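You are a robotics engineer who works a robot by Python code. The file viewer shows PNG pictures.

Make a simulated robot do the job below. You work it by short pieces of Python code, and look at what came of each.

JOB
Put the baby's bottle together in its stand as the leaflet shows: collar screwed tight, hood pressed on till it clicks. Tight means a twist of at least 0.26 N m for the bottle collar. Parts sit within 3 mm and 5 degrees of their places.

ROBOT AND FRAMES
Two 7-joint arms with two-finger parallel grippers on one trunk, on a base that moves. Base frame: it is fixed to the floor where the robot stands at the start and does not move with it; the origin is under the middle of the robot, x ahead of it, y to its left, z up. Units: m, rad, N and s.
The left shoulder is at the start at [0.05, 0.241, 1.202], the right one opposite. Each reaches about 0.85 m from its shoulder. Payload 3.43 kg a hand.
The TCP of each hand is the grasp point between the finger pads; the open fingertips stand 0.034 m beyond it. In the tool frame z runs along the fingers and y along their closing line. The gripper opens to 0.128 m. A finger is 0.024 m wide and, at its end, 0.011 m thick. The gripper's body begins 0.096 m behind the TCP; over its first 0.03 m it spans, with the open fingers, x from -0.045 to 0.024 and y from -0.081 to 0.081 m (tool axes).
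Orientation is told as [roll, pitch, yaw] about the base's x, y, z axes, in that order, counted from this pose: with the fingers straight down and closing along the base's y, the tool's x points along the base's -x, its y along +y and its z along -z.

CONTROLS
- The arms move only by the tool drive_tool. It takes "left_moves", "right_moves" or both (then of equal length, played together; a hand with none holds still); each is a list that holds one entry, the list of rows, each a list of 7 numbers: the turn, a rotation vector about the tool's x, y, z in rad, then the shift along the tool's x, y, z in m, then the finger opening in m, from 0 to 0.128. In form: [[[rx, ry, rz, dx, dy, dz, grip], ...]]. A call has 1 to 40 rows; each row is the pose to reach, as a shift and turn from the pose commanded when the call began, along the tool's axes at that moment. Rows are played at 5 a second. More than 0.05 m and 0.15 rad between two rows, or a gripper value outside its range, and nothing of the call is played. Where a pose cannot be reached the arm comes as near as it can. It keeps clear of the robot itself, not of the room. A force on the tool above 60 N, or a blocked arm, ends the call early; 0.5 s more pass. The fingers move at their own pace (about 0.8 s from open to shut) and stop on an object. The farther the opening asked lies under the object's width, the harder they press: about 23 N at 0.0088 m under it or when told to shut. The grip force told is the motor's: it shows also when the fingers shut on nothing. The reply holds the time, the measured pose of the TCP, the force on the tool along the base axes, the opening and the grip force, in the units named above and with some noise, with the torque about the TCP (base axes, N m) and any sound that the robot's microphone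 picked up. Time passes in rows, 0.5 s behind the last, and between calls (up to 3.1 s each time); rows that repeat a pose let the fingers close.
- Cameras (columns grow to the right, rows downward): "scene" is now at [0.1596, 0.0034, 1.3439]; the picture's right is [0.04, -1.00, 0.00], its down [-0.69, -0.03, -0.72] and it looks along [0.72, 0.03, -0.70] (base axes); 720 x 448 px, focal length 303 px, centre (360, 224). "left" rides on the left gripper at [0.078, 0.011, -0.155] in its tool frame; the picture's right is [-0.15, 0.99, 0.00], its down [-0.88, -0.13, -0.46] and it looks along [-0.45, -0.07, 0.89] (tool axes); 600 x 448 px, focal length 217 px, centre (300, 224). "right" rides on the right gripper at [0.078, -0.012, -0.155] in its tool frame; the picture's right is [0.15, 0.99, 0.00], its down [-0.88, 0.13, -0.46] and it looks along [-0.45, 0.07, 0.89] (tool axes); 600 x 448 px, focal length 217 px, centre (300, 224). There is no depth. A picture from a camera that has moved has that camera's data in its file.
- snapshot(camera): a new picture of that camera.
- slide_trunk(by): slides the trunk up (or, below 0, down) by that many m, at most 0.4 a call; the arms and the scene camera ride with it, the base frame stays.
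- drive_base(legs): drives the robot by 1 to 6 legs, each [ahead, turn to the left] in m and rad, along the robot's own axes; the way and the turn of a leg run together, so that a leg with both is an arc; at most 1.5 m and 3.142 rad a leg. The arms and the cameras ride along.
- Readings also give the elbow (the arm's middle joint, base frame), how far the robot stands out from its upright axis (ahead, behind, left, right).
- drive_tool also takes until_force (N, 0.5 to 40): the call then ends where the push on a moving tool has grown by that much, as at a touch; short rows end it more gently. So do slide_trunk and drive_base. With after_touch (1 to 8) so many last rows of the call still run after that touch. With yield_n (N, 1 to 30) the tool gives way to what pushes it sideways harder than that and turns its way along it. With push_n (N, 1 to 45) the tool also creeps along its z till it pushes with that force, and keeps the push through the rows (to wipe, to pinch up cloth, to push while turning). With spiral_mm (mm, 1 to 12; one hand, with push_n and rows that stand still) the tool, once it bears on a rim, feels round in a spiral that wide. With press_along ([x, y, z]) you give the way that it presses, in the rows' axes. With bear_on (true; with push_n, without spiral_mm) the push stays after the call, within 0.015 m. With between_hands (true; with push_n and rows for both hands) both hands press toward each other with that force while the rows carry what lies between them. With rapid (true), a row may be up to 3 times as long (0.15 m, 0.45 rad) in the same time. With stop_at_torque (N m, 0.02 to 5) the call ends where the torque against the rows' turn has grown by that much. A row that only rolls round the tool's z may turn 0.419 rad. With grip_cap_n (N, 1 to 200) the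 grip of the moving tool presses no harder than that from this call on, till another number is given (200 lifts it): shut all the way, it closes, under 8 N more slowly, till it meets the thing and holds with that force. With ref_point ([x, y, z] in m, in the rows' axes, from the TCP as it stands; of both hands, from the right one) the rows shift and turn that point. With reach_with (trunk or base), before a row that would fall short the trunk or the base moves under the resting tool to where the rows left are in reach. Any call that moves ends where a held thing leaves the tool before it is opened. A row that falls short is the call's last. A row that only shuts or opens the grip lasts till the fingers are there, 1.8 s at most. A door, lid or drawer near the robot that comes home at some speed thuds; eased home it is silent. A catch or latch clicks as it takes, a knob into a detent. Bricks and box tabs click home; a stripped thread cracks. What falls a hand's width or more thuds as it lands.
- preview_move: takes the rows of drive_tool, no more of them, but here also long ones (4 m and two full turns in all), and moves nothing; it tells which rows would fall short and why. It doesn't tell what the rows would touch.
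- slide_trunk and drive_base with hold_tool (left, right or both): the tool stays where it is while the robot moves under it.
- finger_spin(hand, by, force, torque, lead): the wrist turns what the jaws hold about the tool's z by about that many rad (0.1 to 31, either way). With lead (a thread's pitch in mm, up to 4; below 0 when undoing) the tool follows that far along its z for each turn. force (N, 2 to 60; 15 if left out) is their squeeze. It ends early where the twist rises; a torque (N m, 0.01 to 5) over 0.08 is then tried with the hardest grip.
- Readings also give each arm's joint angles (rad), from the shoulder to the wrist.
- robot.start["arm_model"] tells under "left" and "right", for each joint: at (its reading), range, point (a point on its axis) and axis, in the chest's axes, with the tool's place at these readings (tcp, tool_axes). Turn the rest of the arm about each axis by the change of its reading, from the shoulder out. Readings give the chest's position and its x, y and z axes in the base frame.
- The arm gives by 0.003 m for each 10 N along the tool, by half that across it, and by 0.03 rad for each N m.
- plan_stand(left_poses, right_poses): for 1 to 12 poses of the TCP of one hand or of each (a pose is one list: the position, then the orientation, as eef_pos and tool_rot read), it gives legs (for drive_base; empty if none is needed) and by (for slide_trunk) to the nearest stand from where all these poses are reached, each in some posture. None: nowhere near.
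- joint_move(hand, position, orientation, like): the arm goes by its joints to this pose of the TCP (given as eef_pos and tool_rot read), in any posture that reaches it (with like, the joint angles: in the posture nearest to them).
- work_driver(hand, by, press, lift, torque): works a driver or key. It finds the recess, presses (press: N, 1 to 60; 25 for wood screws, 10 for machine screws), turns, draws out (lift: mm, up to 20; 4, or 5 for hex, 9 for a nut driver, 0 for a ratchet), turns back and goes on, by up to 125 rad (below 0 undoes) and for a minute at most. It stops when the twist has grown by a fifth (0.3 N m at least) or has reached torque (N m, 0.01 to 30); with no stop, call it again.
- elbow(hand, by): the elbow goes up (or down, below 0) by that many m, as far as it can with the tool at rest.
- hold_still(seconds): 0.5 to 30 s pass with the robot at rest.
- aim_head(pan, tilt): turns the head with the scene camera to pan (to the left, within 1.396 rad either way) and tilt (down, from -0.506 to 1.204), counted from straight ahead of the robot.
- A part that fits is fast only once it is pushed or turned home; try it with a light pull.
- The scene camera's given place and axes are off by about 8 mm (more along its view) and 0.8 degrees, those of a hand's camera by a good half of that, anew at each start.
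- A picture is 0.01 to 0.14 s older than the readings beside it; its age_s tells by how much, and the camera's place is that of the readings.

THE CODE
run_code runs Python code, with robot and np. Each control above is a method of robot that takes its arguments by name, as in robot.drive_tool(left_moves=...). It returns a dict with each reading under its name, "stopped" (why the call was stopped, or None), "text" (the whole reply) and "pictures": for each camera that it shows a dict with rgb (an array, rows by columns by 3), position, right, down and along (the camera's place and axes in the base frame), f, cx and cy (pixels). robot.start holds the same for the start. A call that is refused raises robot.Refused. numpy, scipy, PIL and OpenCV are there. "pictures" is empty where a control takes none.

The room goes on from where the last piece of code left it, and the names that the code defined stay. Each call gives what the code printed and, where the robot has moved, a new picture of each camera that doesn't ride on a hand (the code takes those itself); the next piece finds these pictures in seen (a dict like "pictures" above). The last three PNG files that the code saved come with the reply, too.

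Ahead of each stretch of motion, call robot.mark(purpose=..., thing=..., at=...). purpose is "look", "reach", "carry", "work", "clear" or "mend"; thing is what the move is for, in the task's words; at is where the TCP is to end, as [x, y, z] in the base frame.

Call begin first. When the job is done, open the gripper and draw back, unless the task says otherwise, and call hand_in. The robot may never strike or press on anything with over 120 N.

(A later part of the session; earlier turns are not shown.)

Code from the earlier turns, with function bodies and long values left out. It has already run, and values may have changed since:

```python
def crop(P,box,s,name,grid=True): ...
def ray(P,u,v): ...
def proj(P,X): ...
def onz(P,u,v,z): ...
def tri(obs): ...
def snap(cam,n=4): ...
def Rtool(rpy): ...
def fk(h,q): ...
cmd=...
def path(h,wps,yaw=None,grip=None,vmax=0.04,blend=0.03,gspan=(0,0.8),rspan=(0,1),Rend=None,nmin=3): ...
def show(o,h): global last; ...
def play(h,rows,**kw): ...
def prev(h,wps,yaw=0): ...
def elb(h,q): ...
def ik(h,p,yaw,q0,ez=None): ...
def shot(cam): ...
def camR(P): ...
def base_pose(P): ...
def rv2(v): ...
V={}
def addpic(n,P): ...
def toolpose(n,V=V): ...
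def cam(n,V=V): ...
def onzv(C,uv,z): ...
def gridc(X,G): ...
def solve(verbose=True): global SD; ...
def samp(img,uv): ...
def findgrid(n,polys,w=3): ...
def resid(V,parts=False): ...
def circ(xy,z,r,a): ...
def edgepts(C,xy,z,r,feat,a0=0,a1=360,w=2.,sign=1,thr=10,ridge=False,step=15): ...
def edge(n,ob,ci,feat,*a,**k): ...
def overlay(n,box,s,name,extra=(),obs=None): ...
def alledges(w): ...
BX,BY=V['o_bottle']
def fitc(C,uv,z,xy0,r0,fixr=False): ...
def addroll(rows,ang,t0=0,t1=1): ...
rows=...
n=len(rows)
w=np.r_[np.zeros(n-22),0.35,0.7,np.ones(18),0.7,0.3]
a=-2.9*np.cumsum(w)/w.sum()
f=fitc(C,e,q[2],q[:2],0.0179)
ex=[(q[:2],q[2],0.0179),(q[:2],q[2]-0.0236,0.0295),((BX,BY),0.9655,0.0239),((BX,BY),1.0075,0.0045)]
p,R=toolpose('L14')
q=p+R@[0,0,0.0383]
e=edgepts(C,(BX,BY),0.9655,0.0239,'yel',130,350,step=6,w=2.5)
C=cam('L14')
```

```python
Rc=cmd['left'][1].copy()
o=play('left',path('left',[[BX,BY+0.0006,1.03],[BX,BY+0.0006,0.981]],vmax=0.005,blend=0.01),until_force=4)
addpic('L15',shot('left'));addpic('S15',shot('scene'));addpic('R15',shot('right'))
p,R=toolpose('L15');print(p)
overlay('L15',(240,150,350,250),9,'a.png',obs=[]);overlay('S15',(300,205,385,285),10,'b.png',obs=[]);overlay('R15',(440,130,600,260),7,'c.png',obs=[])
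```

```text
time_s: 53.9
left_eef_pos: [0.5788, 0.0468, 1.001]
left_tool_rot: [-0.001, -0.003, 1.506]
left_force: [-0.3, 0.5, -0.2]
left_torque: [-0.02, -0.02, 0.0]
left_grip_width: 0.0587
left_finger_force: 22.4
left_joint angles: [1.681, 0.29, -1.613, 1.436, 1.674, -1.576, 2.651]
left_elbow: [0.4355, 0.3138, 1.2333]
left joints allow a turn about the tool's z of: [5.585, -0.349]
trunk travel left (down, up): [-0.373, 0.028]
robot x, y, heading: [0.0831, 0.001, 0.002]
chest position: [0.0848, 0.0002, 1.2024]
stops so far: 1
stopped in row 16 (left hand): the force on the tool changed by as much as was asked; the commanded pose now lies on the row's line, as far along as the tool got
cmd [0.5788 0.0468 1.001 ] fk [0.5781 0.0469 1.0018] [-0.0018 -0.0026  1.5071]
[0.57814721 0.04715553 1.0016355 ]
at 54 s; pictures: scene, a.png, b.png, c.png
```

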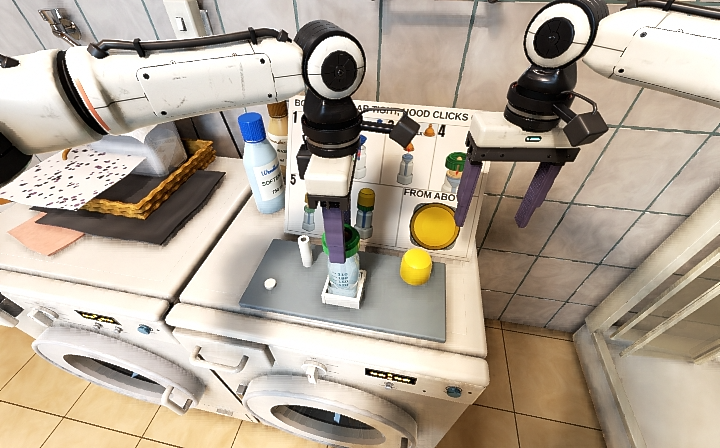

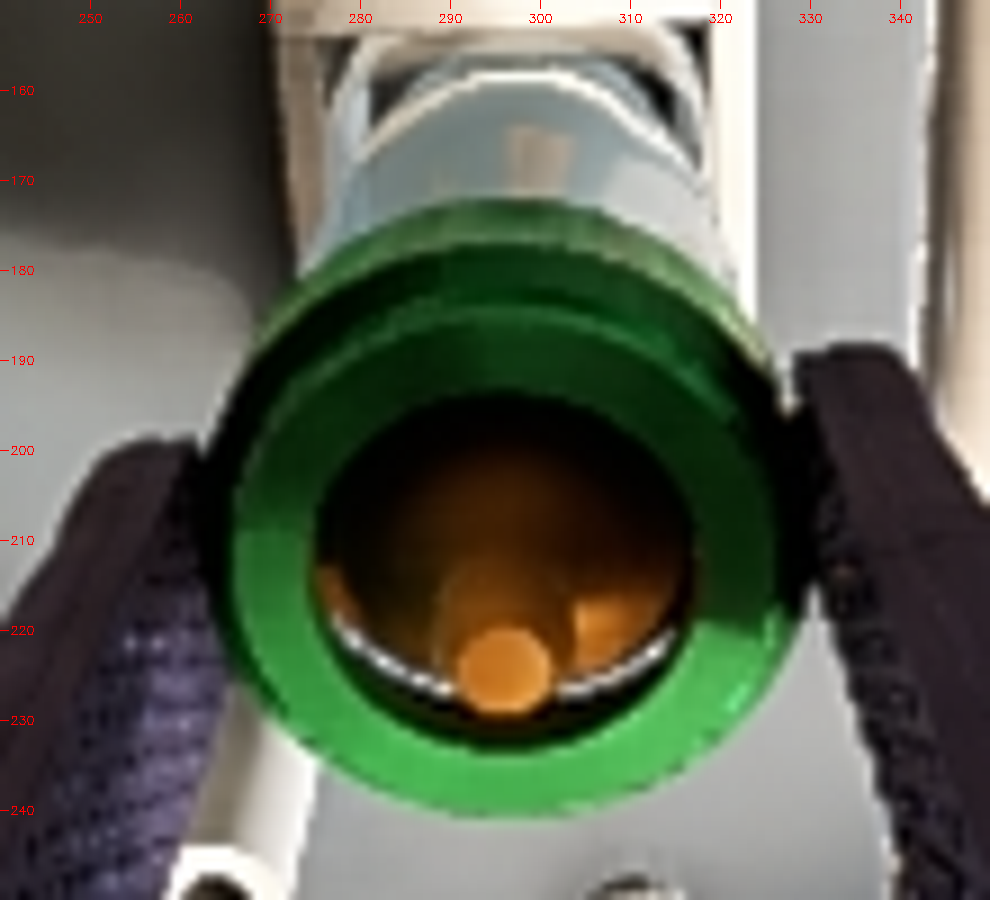

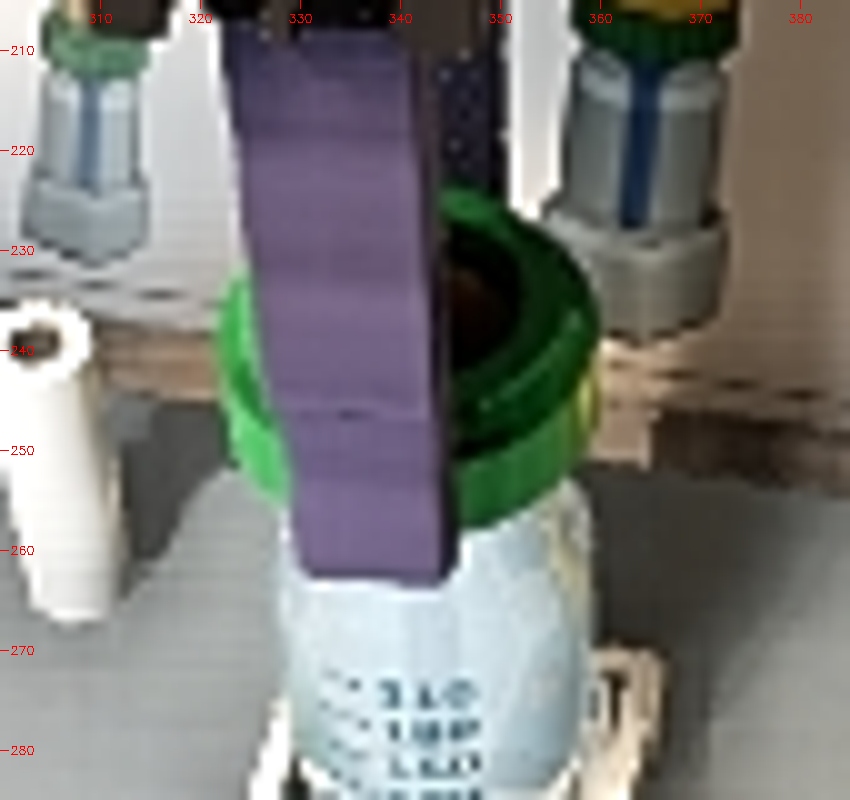

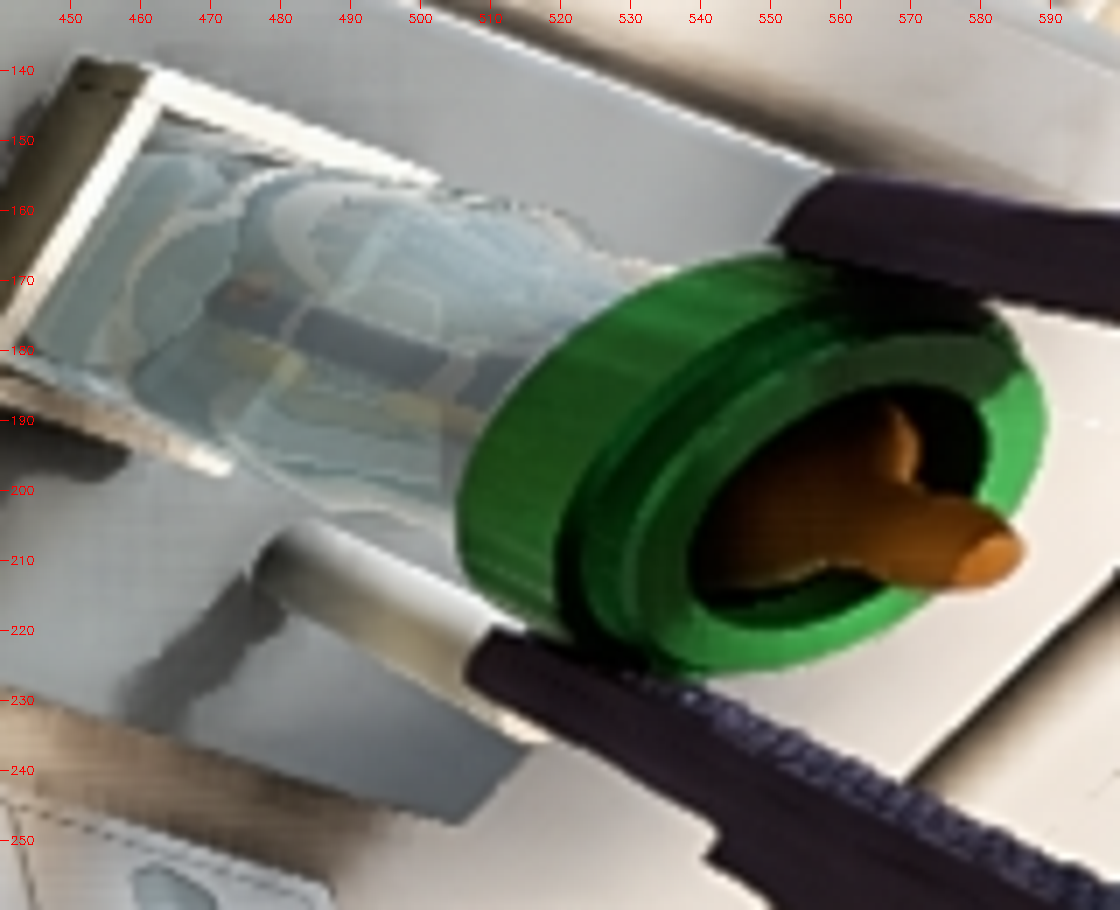

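```python
cmd['left']=[np.array([BX,BY+0.0006,1.0015]),Rc,0.049]
o=play('left',path('left',[[BX-0.0002,BY-0.0006,1.0017],[BX-0.0002,BY-0.0006,0.981]],vmax=0.003,blend=0.0005),until_force=4)
addpic('L16',shot('left'));addpic('S16',shot('scene'));addpic('R16',shot('right'))
p,R=toolpose('L16');print(p)
overlay('L16',(240,150,350,250),9,'a.png',obs=[]);overlay('R16',(440,130,600,260),7,'c.png',obs=[])
```

```text
time_s: 55.8
left_eef_pos: [0.5789, 0.0459, 0.9939]
left_tool_rot: [0.001, -0.003, 1.506]
left_force: [-0.5, -0.2, -0.1]
left_torque: [0.04, -0.03, 0.0]
left_grip_width: 0.0587
left_finger_force: 22.4
left_joint angles: [1.667, 0.286, -1.616, 1.438, 1.66, -1.566, 2.656]
left_elbow: [0.4348, 0.3104, 1.2305]
left joints allow a turn about the tool's z of: [5.585, -0.349]
trunk travel left (down, up): [-0.373, 0.028]
robot x, y, heading: [0.0831, 0.001, 0.002]
chest position: [0.085, 0.0002, 1.2024]
stops so far: 1
stopped in row 7 (left hand): the force on the tool changed by as much as was asked; the commanded pose now lies on the row's line, as far along as the tool got
cmd [0.5789 0.0459 0.9939] fk [0.5778 0.0449 0.9945] [-0.0037 -0.0028  1.5064]
[0.57797375 0.04569666 0.99346224]
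at 56 s; pictures: scene, a.png, c.png
```

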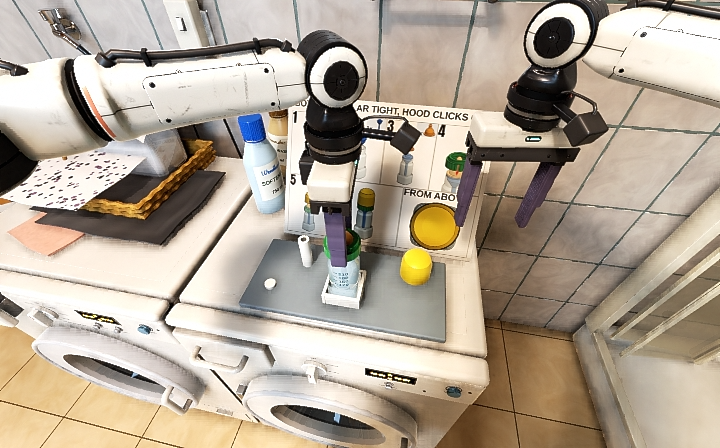

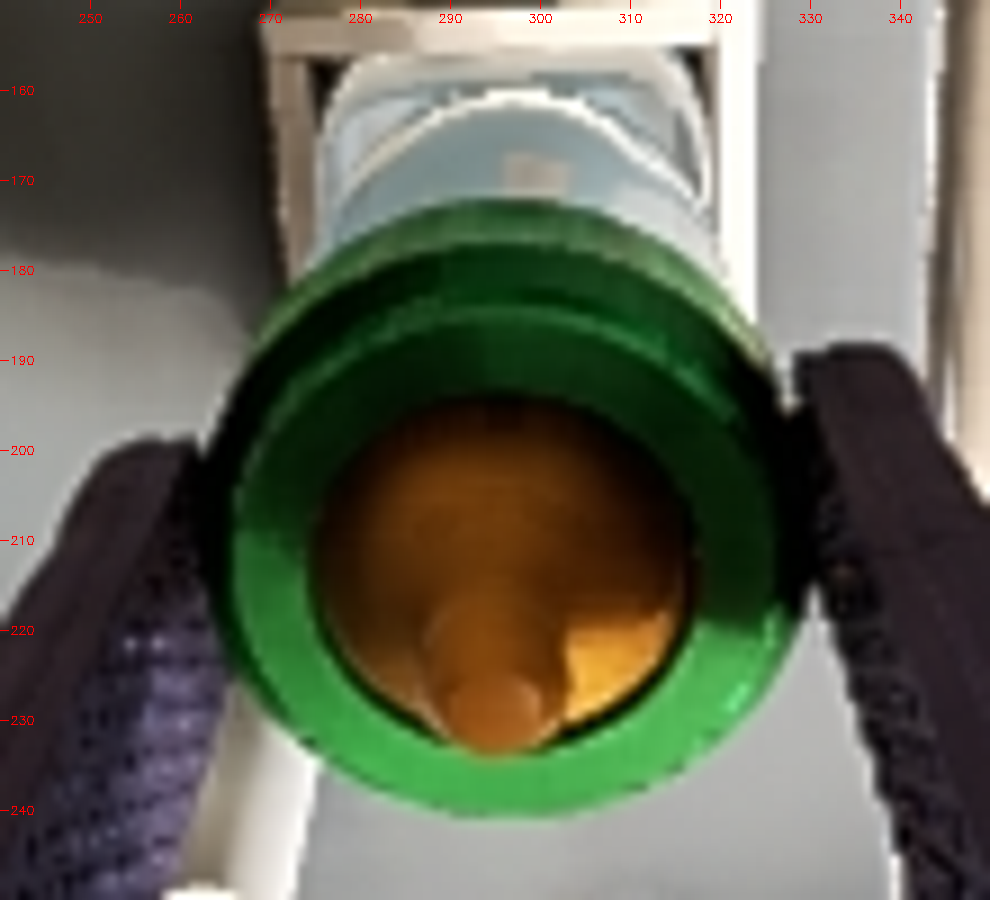

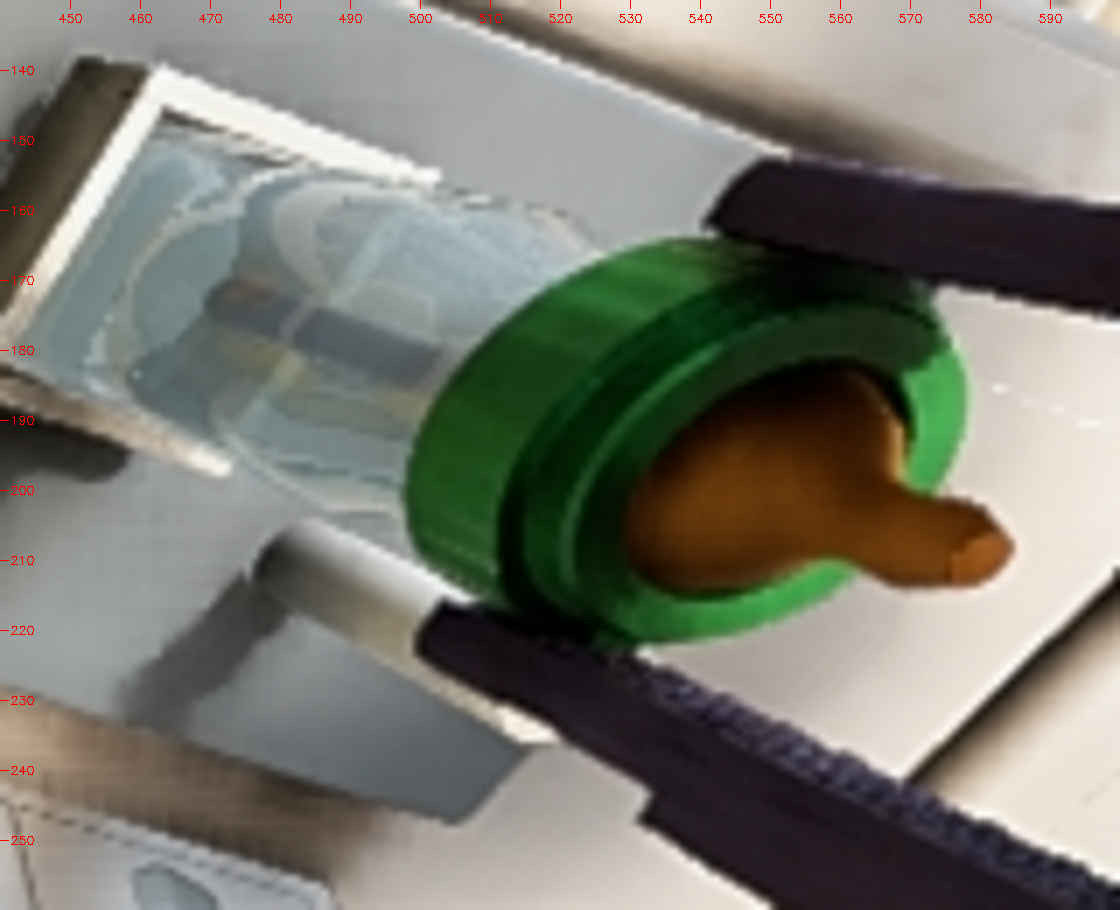

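```python
def rollrows(ang,step,g,dz=0):
    n=int(np.ceil(abs(ang)/step))+2;w=np.r_[0.35,0.7,np.ones(n-4),0.7,0.35];a=np.cumsum(w)/w.sum()
    return [[0,0,float(ang*x),0,0,float(dz*x),g] for x in a]
rows=rollrows(5.45,0.25,0.049)
print(robot.preview_move(left_moves=[rows])['text'])
robot.mark(purpose='work',thing='collar',at=[BX,BY,0.987])
o=play('left',rows,push_n=4,stop_at_torque=0.15,grip_cap_n=10)
addpic('L17',shot('left'));addpic('S17',shot('scene'));addpic('R17',shot('right'))
p,R=toolpose('L17');print(p)
overlay('L17',(240,150,350,250),9,'a.png',obs=[]);overlay('R17',(440,130,600,260),7,'c.png',obs=[])
```

```text
every row is in reach
time_s: 61.0
left_eef_pos: [0.5764, 0.0457, 0.9899]
left_tool_rot: [0.0, 0.003, 2.344]
left_force: [-0.9, 1.4, 3.6]
left_torque: [0.01, 0.05, 0.04]
left_grip_width: 0.0592
left_finger_force: 9.5
left_joint angles: [1.538, 0.286, -1.447, 1.445, 1.522, -1.677, -2.787]
left_elbow: [0.4376, 0.3141, 1.1961]
left joints allow a turn about the tool's z of: [0.175, -5.76]
trunk travel left (down, up): [-0.373, 0.028]
robot x, y, heading: [0.0831, 0.001, 0.002]
chest position: [0.0847, 0.0003, 1.2025]
stops so far: 1
cmd [0.5764 0.0457 0.9899] fk [0.5771 0.0448 0.9905] [-1.500e-03  4.200e-03  2.342e+00]
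[0.57619555 0.04624619 0.98994853]
at 61 s; pictures: scene, a.png, c.png
```

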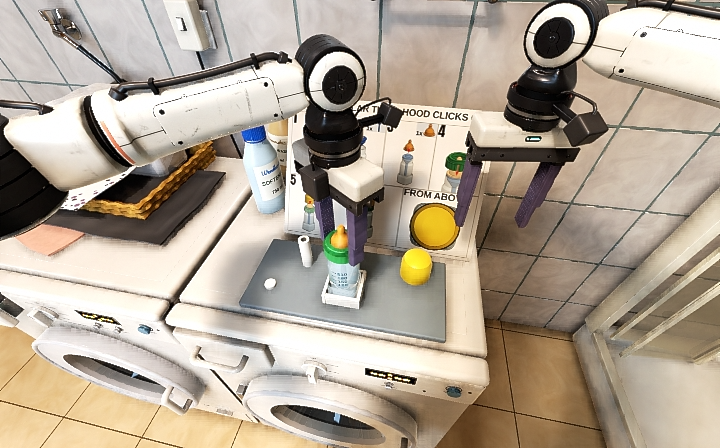

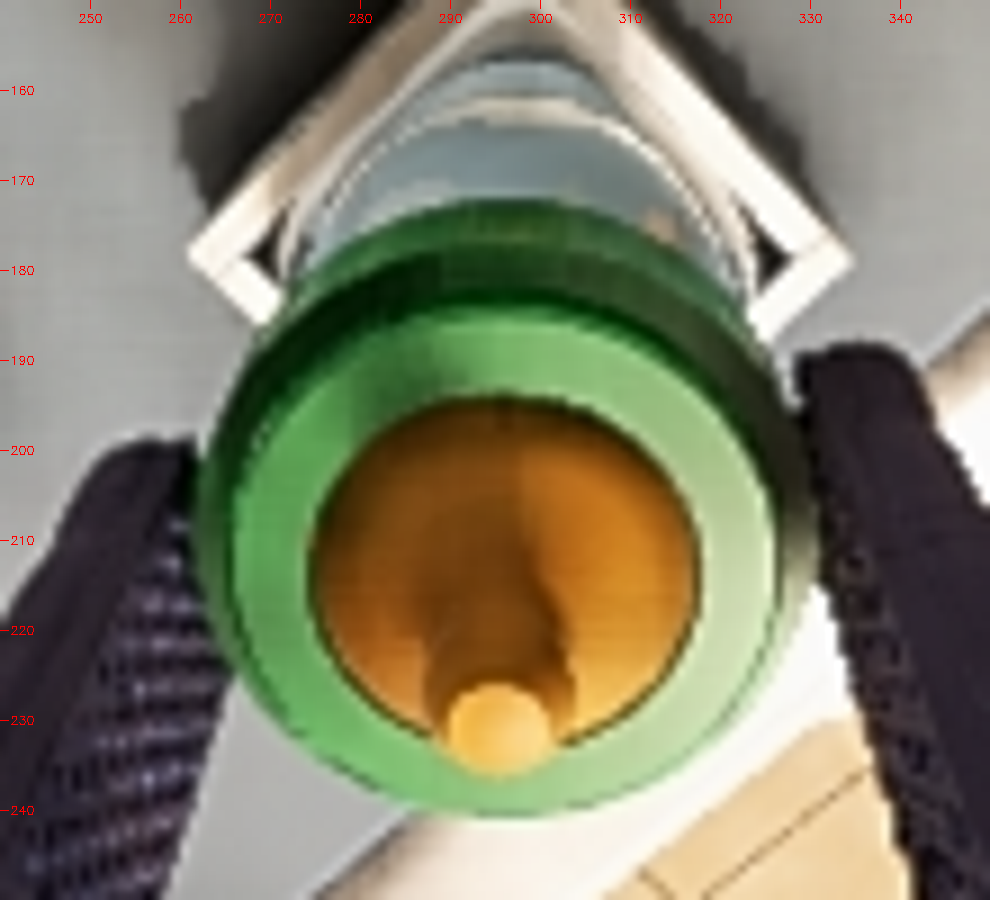

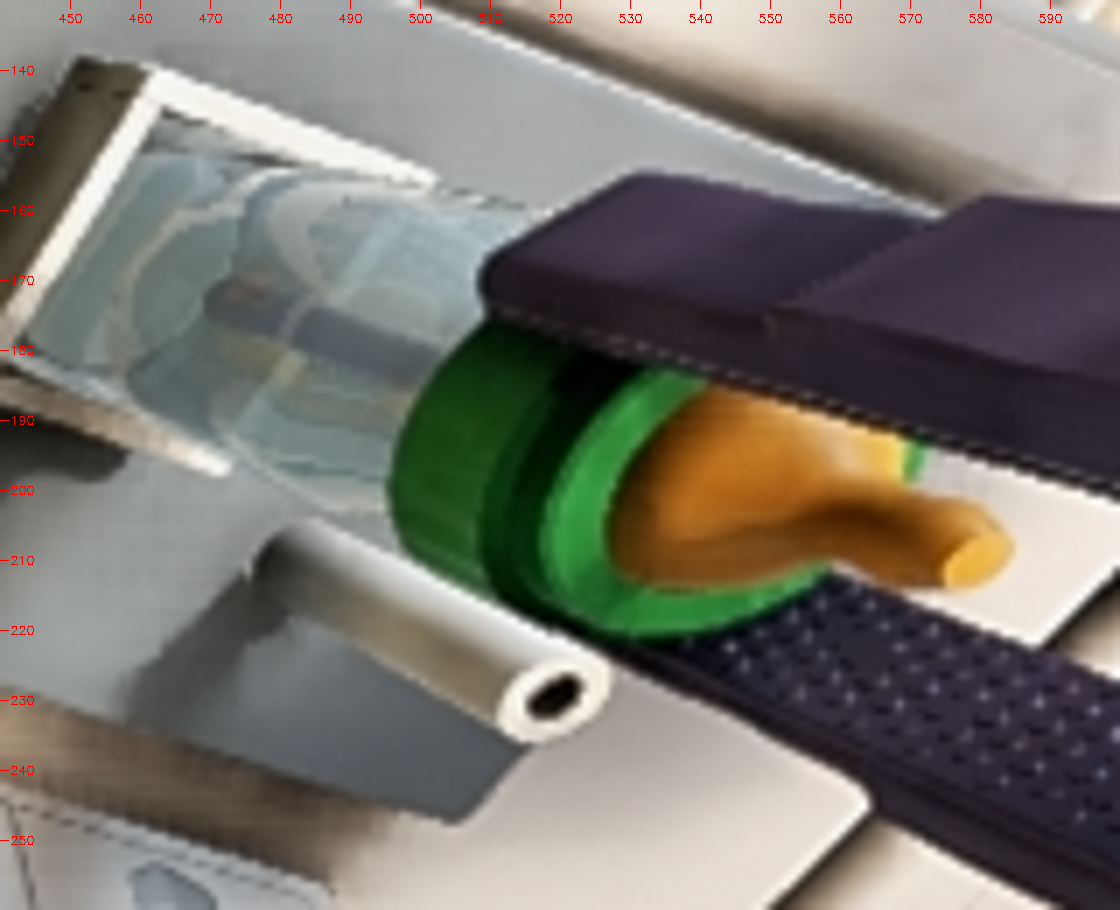

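```python
rows=[[0,0,0,0,0,0,0.07]]+rollrows(-5.45,0.41,0.07,dz=-0.001)
rows.append(rows[-1][:6]+[0.049])
o=play('left',rows)
assert o['stopped'] is None and 0.056<o['left_grip_width']<0.062
o=play('left',rollrows(5.45,0.22,0.049),push_n=3,stop_at_torque=0.15)
addpic('L18',shot('left'));addpic('R18',shot('right'))
p,R=toolpose('L18');print(p)
overlay('L18',(240,150,350,250),9,'a.png',obs=[]);overlay('R18',(440,130,600,260),7,'c.png',obs=[])
```

```text
time_s: 66.7
left_eef_pos: [0.5769, 0.0467, 0.9886]
left_tool_rot: [-0.002, -0.001, 1.513]
left_force: [-0.1, 0.0, 0.4]
left_torque: [-0.02, -0.02, -0.01]
left_grip_width: 0.0588
left_finger_force: 8.8
left_joint angles: [1.422, 0.264, -1.288, 1.44, 1.393, -1.791, 2.649]
left_elbow: [0.4354, 0.3036, 1.1605]
left joints allow a turn about the tool's z of: [5.585, -0.349]
trunk travel left (down, up): [-0.373, 0.028]
robot x, y, heading: [0.0831, 0.001, 0.002]
chest position: [0.085, 0.0002, 1.2022]
stops so far: 1
cmd [0.5764 0.0457 0.9909] fk [0.5775 0.0461 0.9884] [ 6.0000e-04 -0.0000e+00  1.5131e+00]
time_s: 72.5
left_eef_pos: [0.5781, 0.0474, 0.9865]
left_tool_rot: [0.003, 0.004, 2.348]
left_force: [-1.8, 0.7, 2.0]
left_torque: [-0.02, 0.04, 0.03]
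left_grip_width: 0.0588
left_finger_force: 9.0
left_joint angles: [1.478, 0.279, -1.377, 1.442, 1.461, -1.723, -2.793]
left_elbow: [0.438, 0.309, 1.1778]
left joints allow a turn about the tool's z of: [0.175, -5.76]
trunk travel left (down, up): [-0.373, 0.028]
robot x, y, heading: [0.0831, 0.001, 0.002]
chest position: [0.0846, 0.0002, 1.2023]
stops so far: 1
cmd [0.5781 0.0474 0.9865] fk [0.5772 0.0453 0.9857] [2.2000e-03 1.6000e-03 2.3443e+00]
[0.57726202 0.04774034 0.98584653]
at 72 s; pictures: scene, a.png, c.png
```

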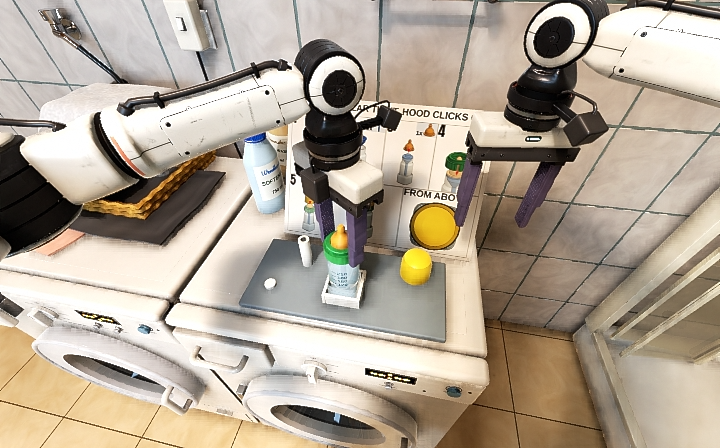

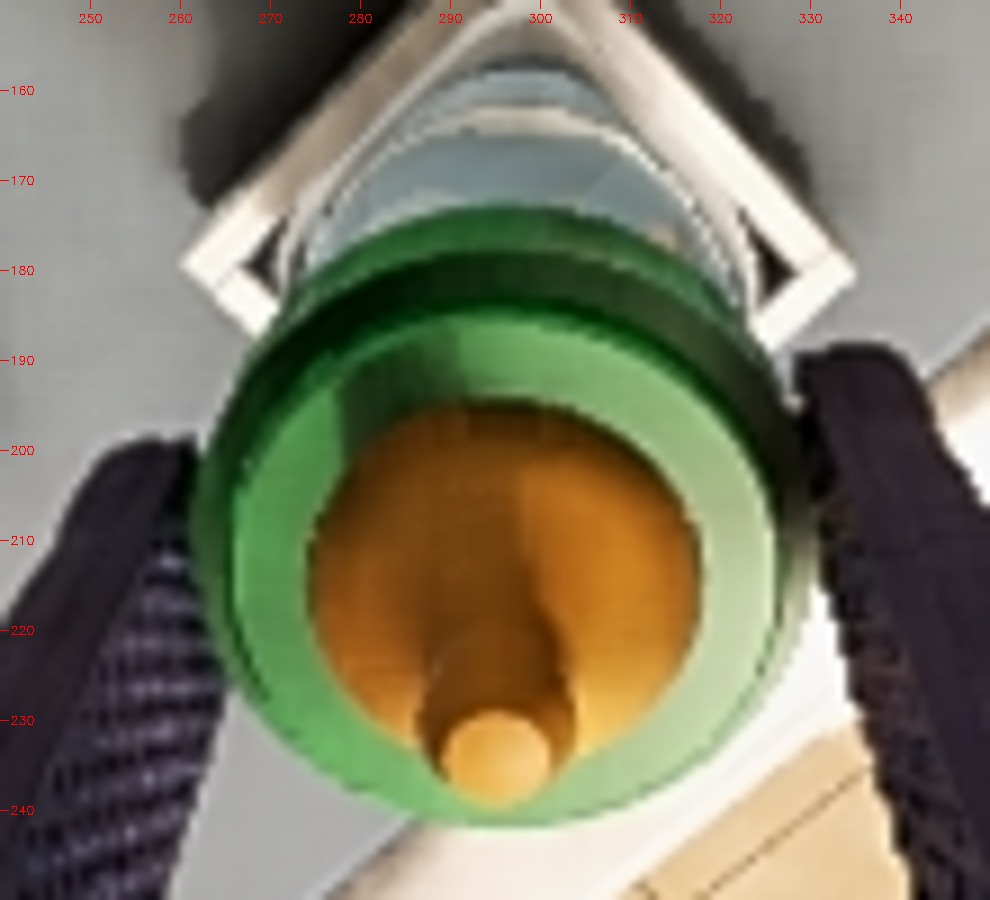

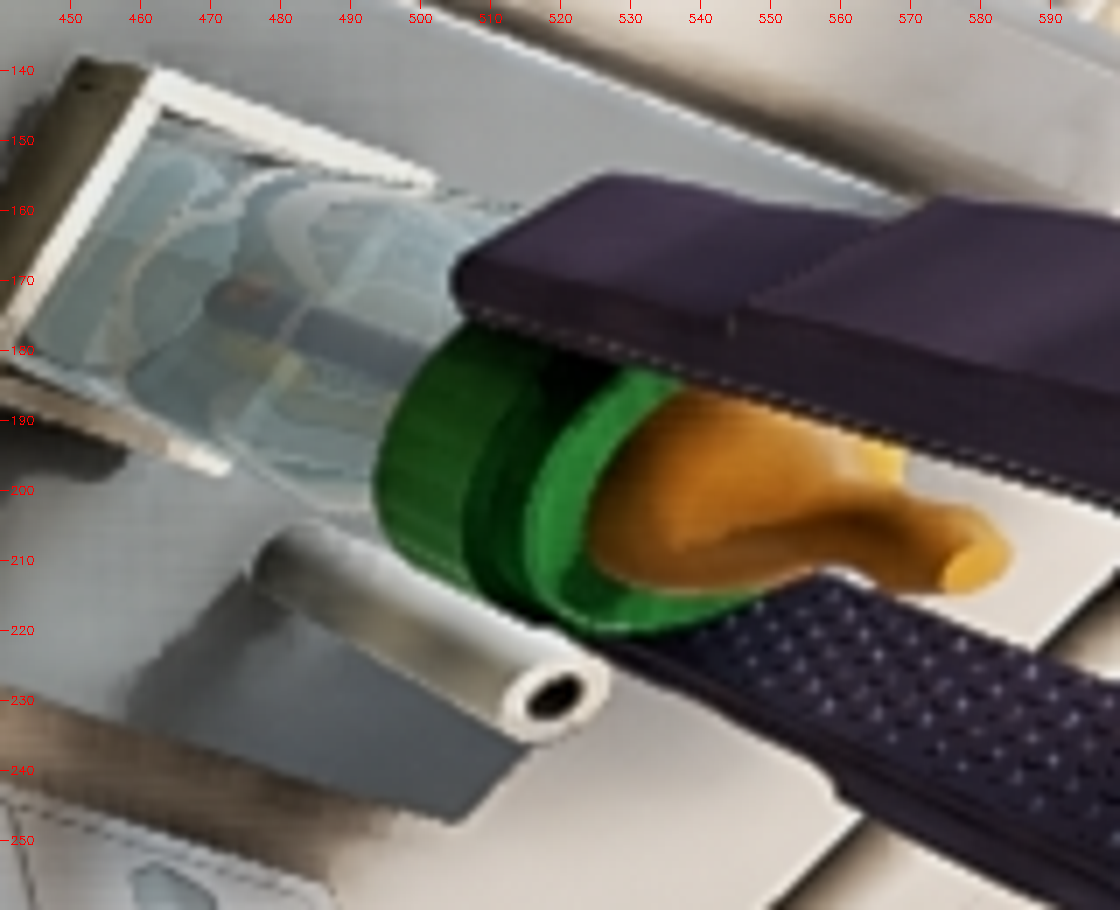

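```python
rows=[[0,0,0,0,0,0,0.07]]+rollrows(-5.45,0.41,0.07,dz=-0.002)
rows.append(rows[-1][:6]+[0.049])
o=play('left',rows)
assert o['stopped'] is None and 0.056<o['left_grip_width']<0.062
o=play('left',rollrows(5.45,0.16,0.049),push_n=3,stop_at_torque=0.15)
addpic('L19',shot('left'));addpic('R19',shot('right'))
p,R=toolpose('L19');print(p)
overlay('L19',(240,150,350,250),9,'a.png',obs=[]);overlay('R19',(440,130,600,260),7,'c.png',obs=[])
```

```text
time_s: 78.1
left_eef_pos: [0.578, 0.0453, 0.9874]
left_tool_rot: [0.0, 0.002, 1.512]
left_force: [-1.0, 0.5, -1.2]
left_torque: [0.05, 0.04, -0.01]
left_grip_width: 0.0588
left_finger_force: 9.1
left_joint angles: [1.401, 0.257, -1.257, 1.438, 1.367, -1.812, 2.641]
left_elbow: [0.436, 0.3028, 1.1564]
left joints allow a turn about the tool's z of: [5.585, -0.349]
trunk travel left (down, up): [-0.373, 0.028]
robot x, y, heading: [0.0831, 0.001, 0.002]
chest position: [0.0844, 0.0006, 1.201]
stops so far: 1
cmd [0.5781 0.0474 0.9885] fk [0.578  0.0459 0.9885] [1.0000e-04 7.0000e-04 1.5108e+00]
time_s: 81.5
left_eef_pos: [0.5795, 0.0465, 0.985]
left_tool_rot: [-0.002, -0.006, -0.378]
left_force: [0.1, -0.1, 0.1]
left_torque: [0.04, -0.03, -0.06]
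left_grip_width: 0.0581
left_finger_force: 9.3
left_joint angles: [1.428, 0.267, -1.304, 1.445, 1.398, -1.773, 0.759]
left_elbow: [0.4354, 0.3037, 1.1656]
left joints allow a turn about the tool's z of: [3.665, -2.269]
trunk travel left (down, up): [-0.372, 0.029]
robot x, y, heading: [0.0831, 0.001, 0.002]
chest position: [0.0844, 0.0006, 1.201]
stops so far: 1
stopped in row 15 (left hand): the torque grew by the amount asked; the commanded pose is now the measured one
cmd [0.5795 0.0465 0.985 ] fk [0.5778 0.0447 0.9854] [-0.0006 -0.0063 -0.3821]
[0.5784122  0.04622334 0.98541287]
at 82 s; pictures: scene, a.png, c.png
```

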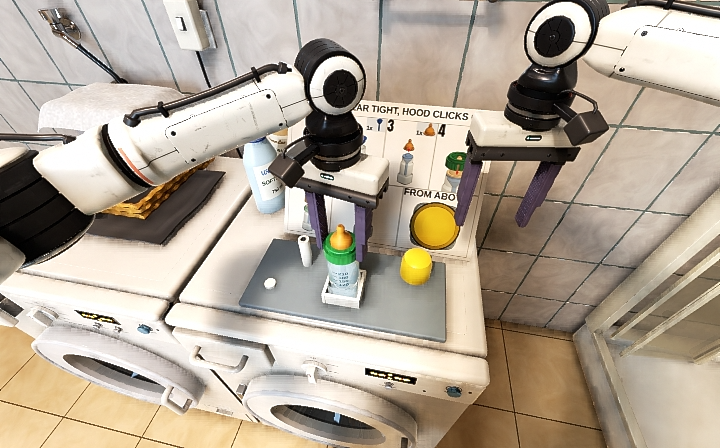

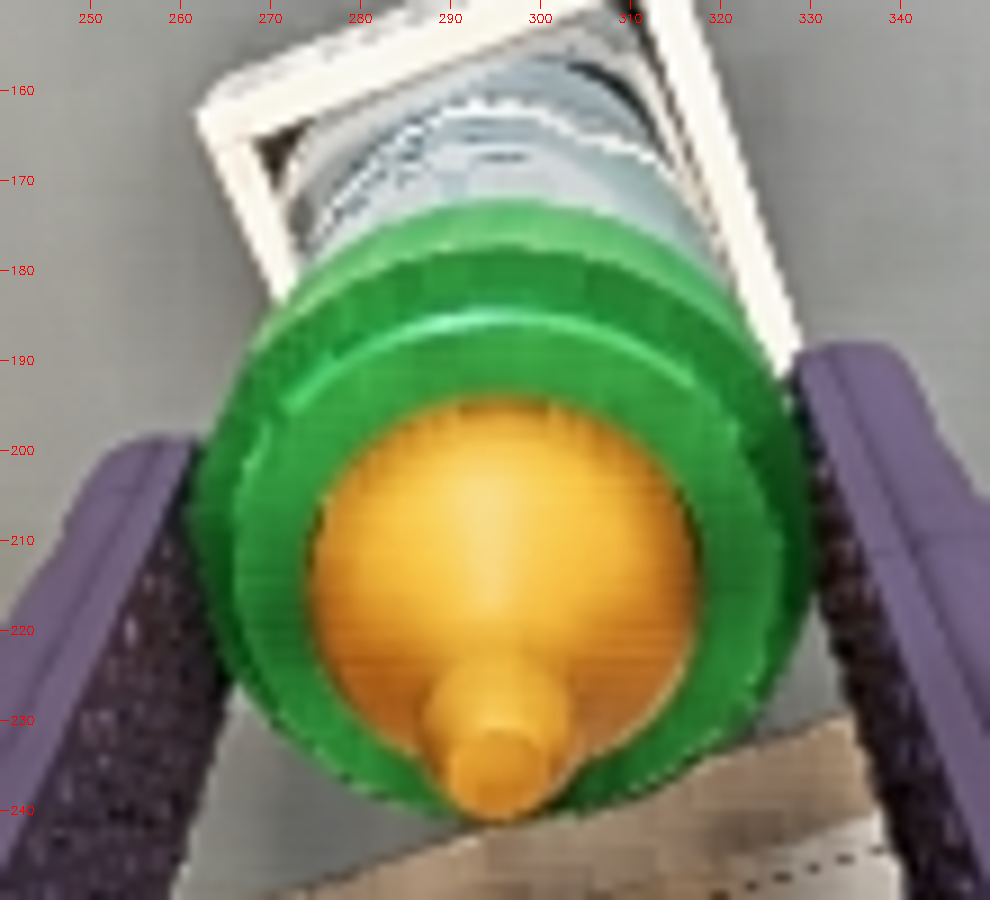

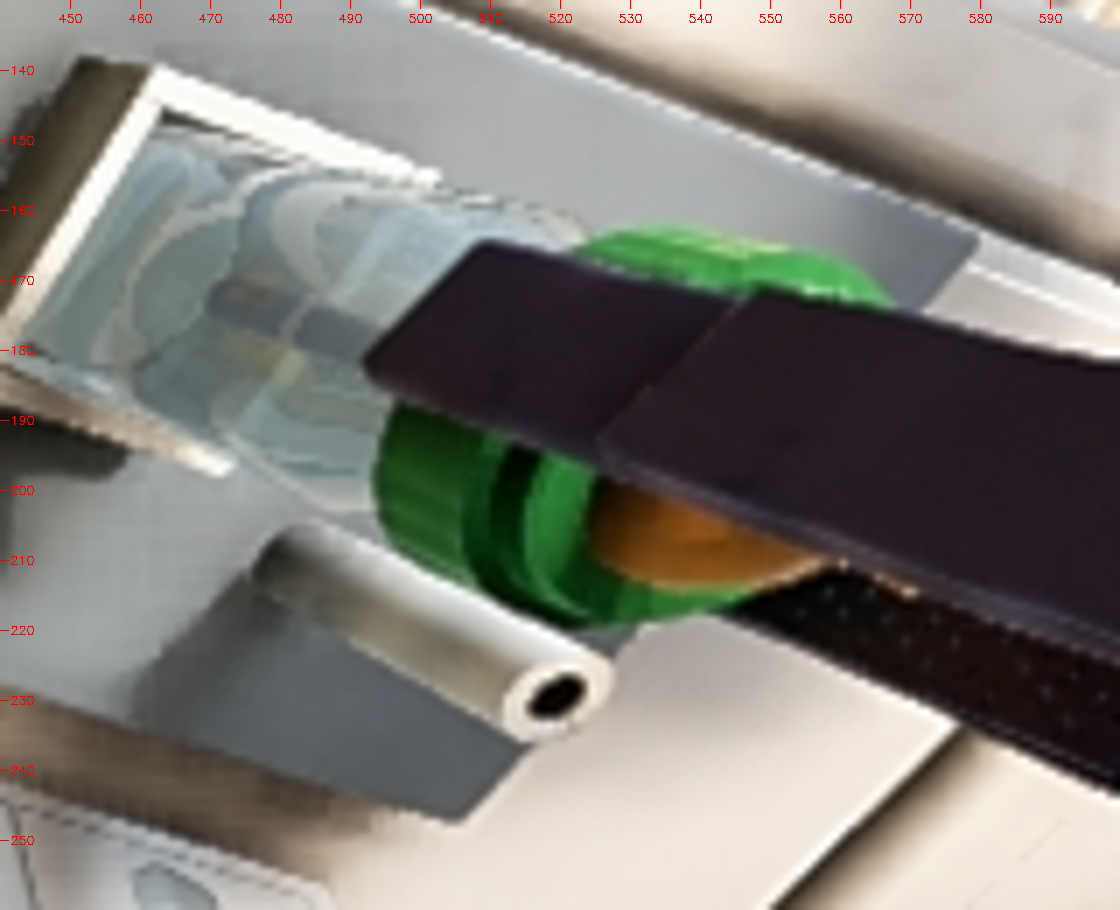

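```python
rows=[[0,0,0.015*k,0,0,0,0.049] for k in range(0,39)]
o=play('left',rows,stop_at_torque=0.37,grip_cap_n=200)
addpic('L20',shot('left'));addpic('R20',shot('right'))
p,R=toolpose('L20');print(p)
overlay('L20',(240,150,350,250),9,'a.png',obs=[]);overlay('R20',(440,130,600,260),7,'c.png',obs=[])
```

```text
time_s: 83.9
left_eef_pos: [0.5797, 0.0467, 0.9851]
left_tool_rot: [-0.002, -0.006, -0.47]
left_force: [-0.1, -0.1, 0.0]
left_torque: [0.02, 0.03, 0.1]
left_grip_width: 0.0574
left_finger_force: 22.0
left_joint angles: [1.428, 0.269, -1.304, 1.443, 1.4, -1.772, 0.667]
left_elbow: [0.4354, 0.3037, 1.1656]
left joints allow a turn about the tool's z of: [3.665, -2.269]
trunk travel left (down, up): [-0.372, 0.029]
robot x, y, heading: [0.0831, 0.001, 0.002]
chest position: [0.0844, 0.0006, 1.201]
stops so far: 1
stopped in row 10 (left hand): the torque grew by the amount asked; the commanded pose is now the measured one
cmd [0.5797 0.0467 0.9851] fk [0.5782 0.0455 0.9853] [-0.0021 -0.0053 -0.4706]
[0.57841975 0.04648323 0.98529662]
at 84 s; pictures: scene, a.png, c.png
```

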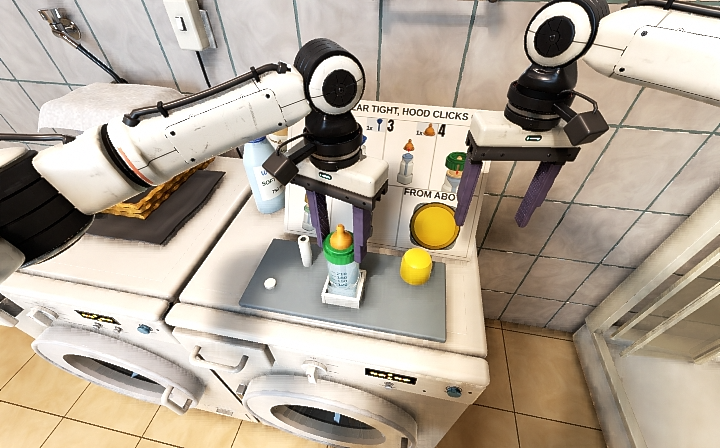

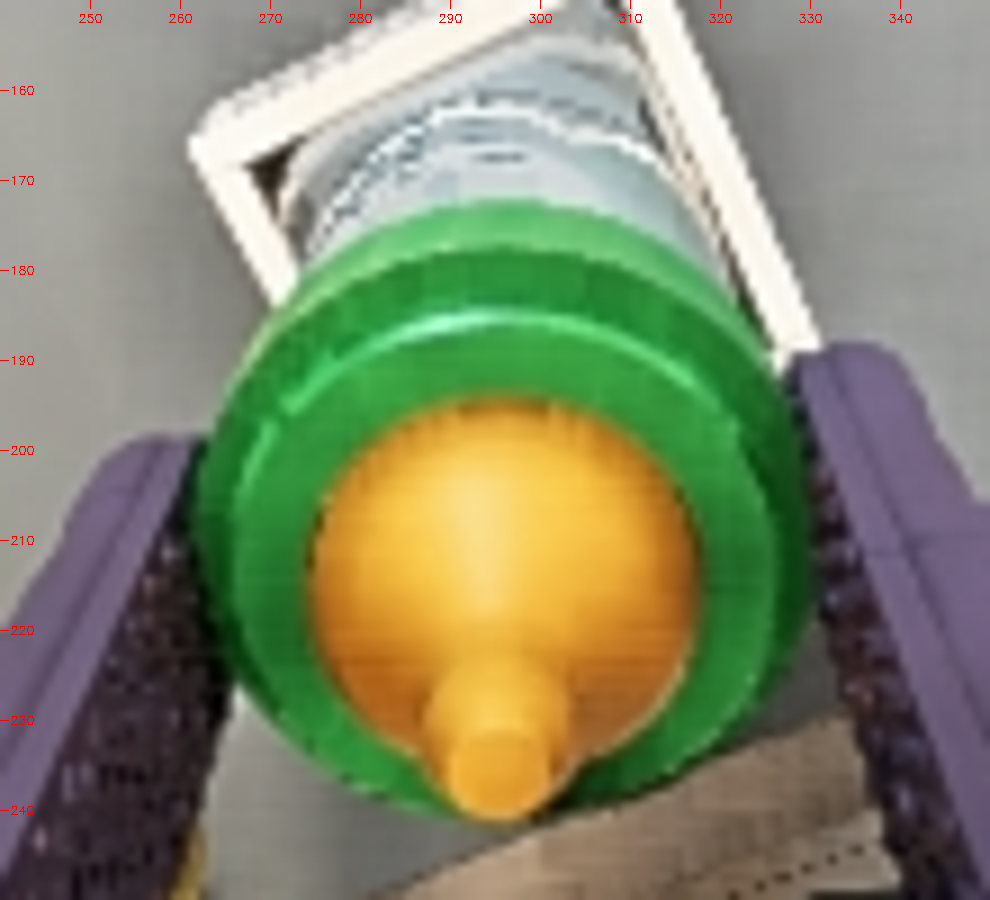

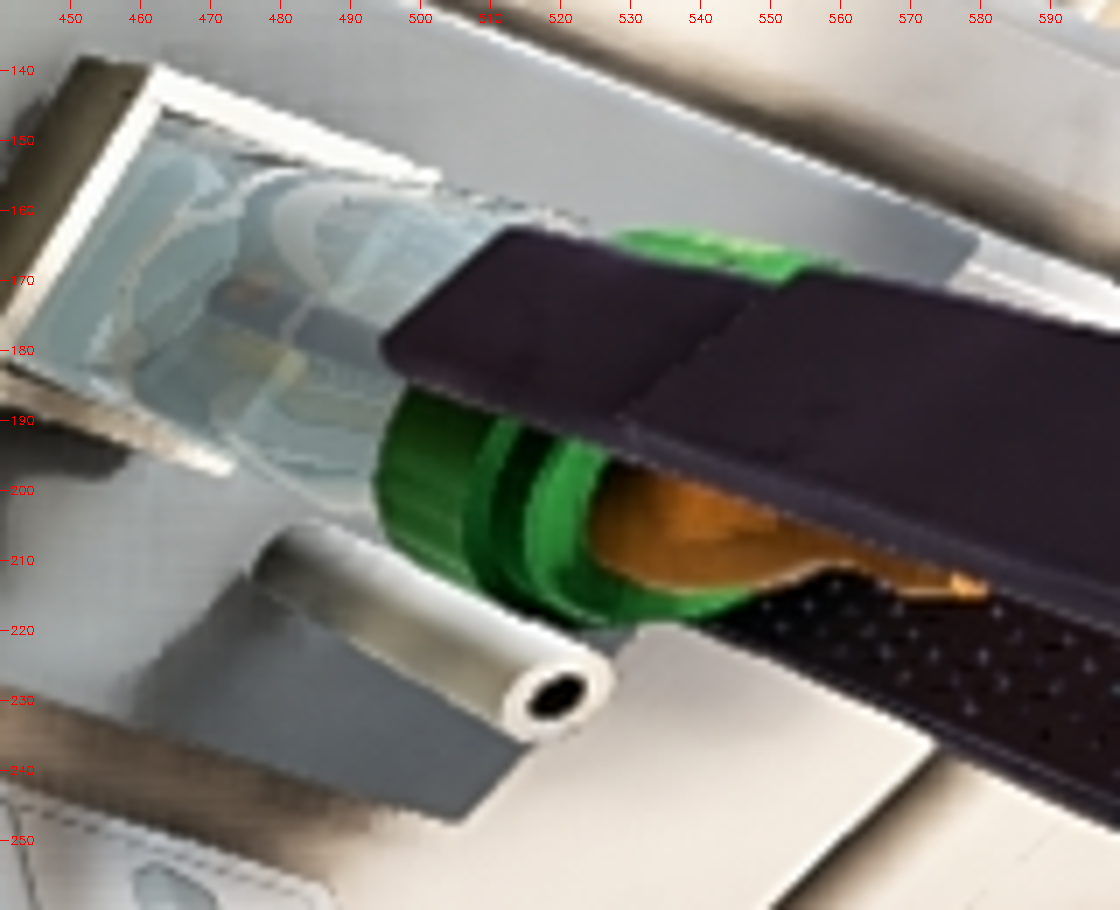

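```python
rows=[[0,0,0.004*k,0,0,0,0.049] for k in (1,2,3,4)]
o=play('left',rows,stop_at_torque=0.34)
```

```text
time_s: 84.7
left_eef_pos: [0.5797, 0.0467, 0.9851]
left_tool_rot: [-0.001, -0.005, -0.472]
left_force: [-0.6, -1.6, 0.3]
left_torque: [0.01, 0.02, 0.24]
left_grip_width: 0.0574
left_finger_force: 21.8
left_joint angles: [1.428, 0.269, -1.304, 1.443, 1.4, -1.772, 0.663]
left_elbow: [0.4354, 0.3037, 1.1656]
left joints allow a turn about the tool's z of: [3.665, -2.443]
trunk travel left (down, up): [-0.372, 0.029]
robot x, y, heading: [0.0831, 0.001, 0.002]
chest position: [0.0844, 0.0006, 1.2011]
stops so far: 1
cmd [0.5797 0.0467 0.9851] fk [0.5782 0.0455 0.9853] [-0.0021 -0.0053 -0.4746]
at 85 s; pictures: scene
```

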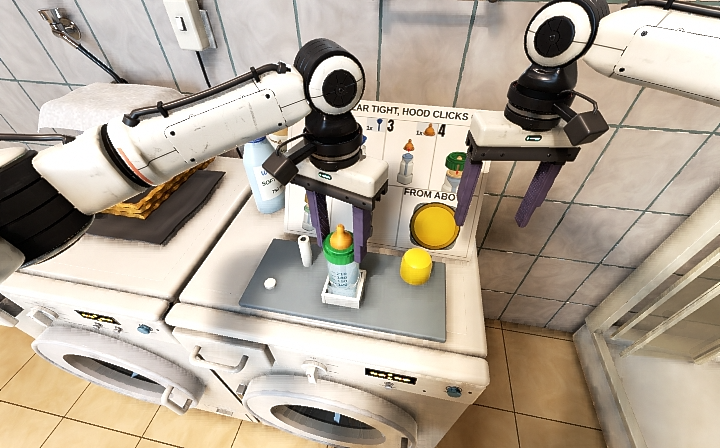

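```python
rows=[[0,0,0.004*k,0,0,0,0.049] for k in (1,2,3)]
o=play('left',rows,stop_at_torque=0.22)
```

```text
time_s: 85.8
left_eef_pos: [0.5796, 0.0466, 0.985]
left_tool_rot: [-0.001, -0.004, -0.486]
left_force: [-0.1, -0.2, 0.3]
left_torque: [0.01, 0.01, 0.42]
left_grip_width: 0.0574
left_finger_force: 21.8
left_joint angles: [1.428, 0.269, -1.304, 1.443, 1.4, -1.772, 0.653]
left_elbow: [0.4354, 0.3037, 1.1656]
left joints allow a turn about the tool's z of: [3.665, -2.443]
trunk travel left (down, up): [-0.372, 0.029]
robot x, y, heading: [0.0831, 0.001, 0.002]
chest position: [0.0844, 0.0006, 1.2011]
stops so far: 1
cmd [0.5797 0.0467 0.9851] fk [0.5782 0.0455 0.9853] [-0.002  -0.0053 -0.4846]
at 86 s; pictures: scene
```

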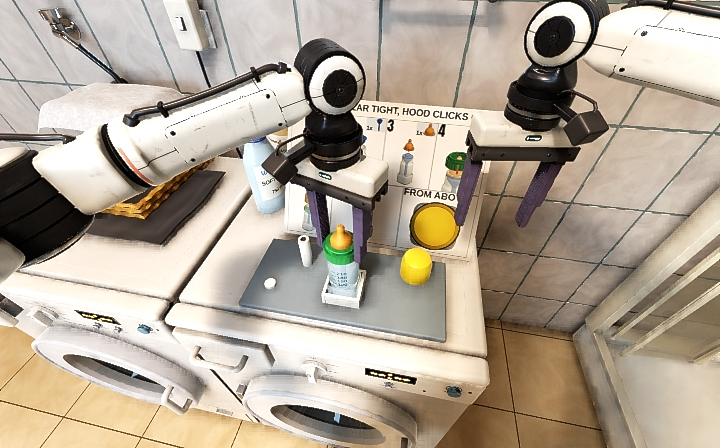

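```python
cmd['left']=[np.array([0.5785,0.046,0.9852]),Rtool([-0.001,-0.005,-0.497]),0.08]
robot.mark(purpose='clear',thing='collar',at=[0.53,0.29,1.06])
rows=[[0,0,0,0,0,0,0.08]]+path('left',[[0.5785,0.046,1.07],[0.53,0.29,1.06]],grip=0.11,vmax=0.035,blend=0.025,gspan=(0.2,0.9))
tx=robot.preview_move(left_moves=[rows])['text'];print(tx);assert 'every row' in tx
o=play('left',rows)
assert o['stopped'] is None
addpic('R21',shot('right'));addpic('S21',shot('scene'));addpic('L21',shot('left'))
h=V['o_hood']
rows=path('right',[[h[0],h[1],0.96],[h[0],h[1],0.880]],grip=0.076,vmax=0.025,blend=0.035)
tx=robot.preview_move(right_moves=[rows])['text'];print(tx);assert 'every row' in tx
robot.mark(purpose='reach',thing='hood',at=[h[0],h[1],0.88])
o=play('right',rows)
addpic('R22',shot('right'));addpic('S22',shot('scene'))
ex=[((BX,BY),0.9735,0.0262),((BX,BY),0.9485,0.0295),((BX,BY),1.0075,0.0045)]
overlay('R21',(440,130,600,260),7,'a.png',ex,obs=[]);overlay('S21',(300,205,385,285),10,'b.png',ex,obs=[]);overlay('R22',(240,150,380,280),7,'c.png',obs=['hood'])
```

```text
every row is in reach
time_s: 89.6
left_eef_pos: [0.53, 0.2896, 1.0591]
left_tool_rot: [-0.003, -0.01, -0.496]
left_force: [0.3, 0.1, 0.0]
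left_torque: [0.02, 0.01, 0.01]
left_grip_width: 0.1086
left_finger_force: 0.1
left_joint angles: [1.63, 0.995, -1.34, 1.808, 1.67, -1.824, 0.332]
left_elbow: [0.3194, 0.4936, 1.2157]
left joints allow a turn about the tool's z of: [3.316, -2.618]
trunk travel left (down, up): [-0.372, 0.029]
robot x, y, heading: [0.0831, 0.001, 0.002]
chest position: [0.086, 0.0007, 1.2001]
stops so far: 1
cmd [0.53 0.29 1.06] fk [0.5306 0.2894 1.0609] [-0.003  -0.0108 -0.4978]
every row is in reach
time_s: 92.3
right_eef_pos: [0.6246, -0.0904, 0.8787]
right_tool_rot: [-0.002, 0.003, -0.006]
right_force: [-0.2, 0.3, -0.1]
right_torque: [0.02, -0.01, 0.0]
right_grip_width: 0.0763
right_finger_force: 0.0
right_joint angles: [1.48, 0.311, -1.71, 1.243, 1.545, -1.388, 0.948]
right_elbow: [0.4347, -0.3148, 1.1711]
right joints allow a turn about the tool's z of: [1.92, -3.84]
trunk travel left (down, up): [-0.372, 0.029]
robot x, y, heading: [0.0831, 0.001, 0.002]
chest position: [0.0841, -0.0002, 1.2012]
stops so far: 1
cmd [ 0.6219 -0.0913  0.88  ] fk [ 0.6227 -0.0903  0.8789] [-0.0006  0.0043 -0.0078]
at 92 s; pictures: scene, a.png, b.png, c.png
```

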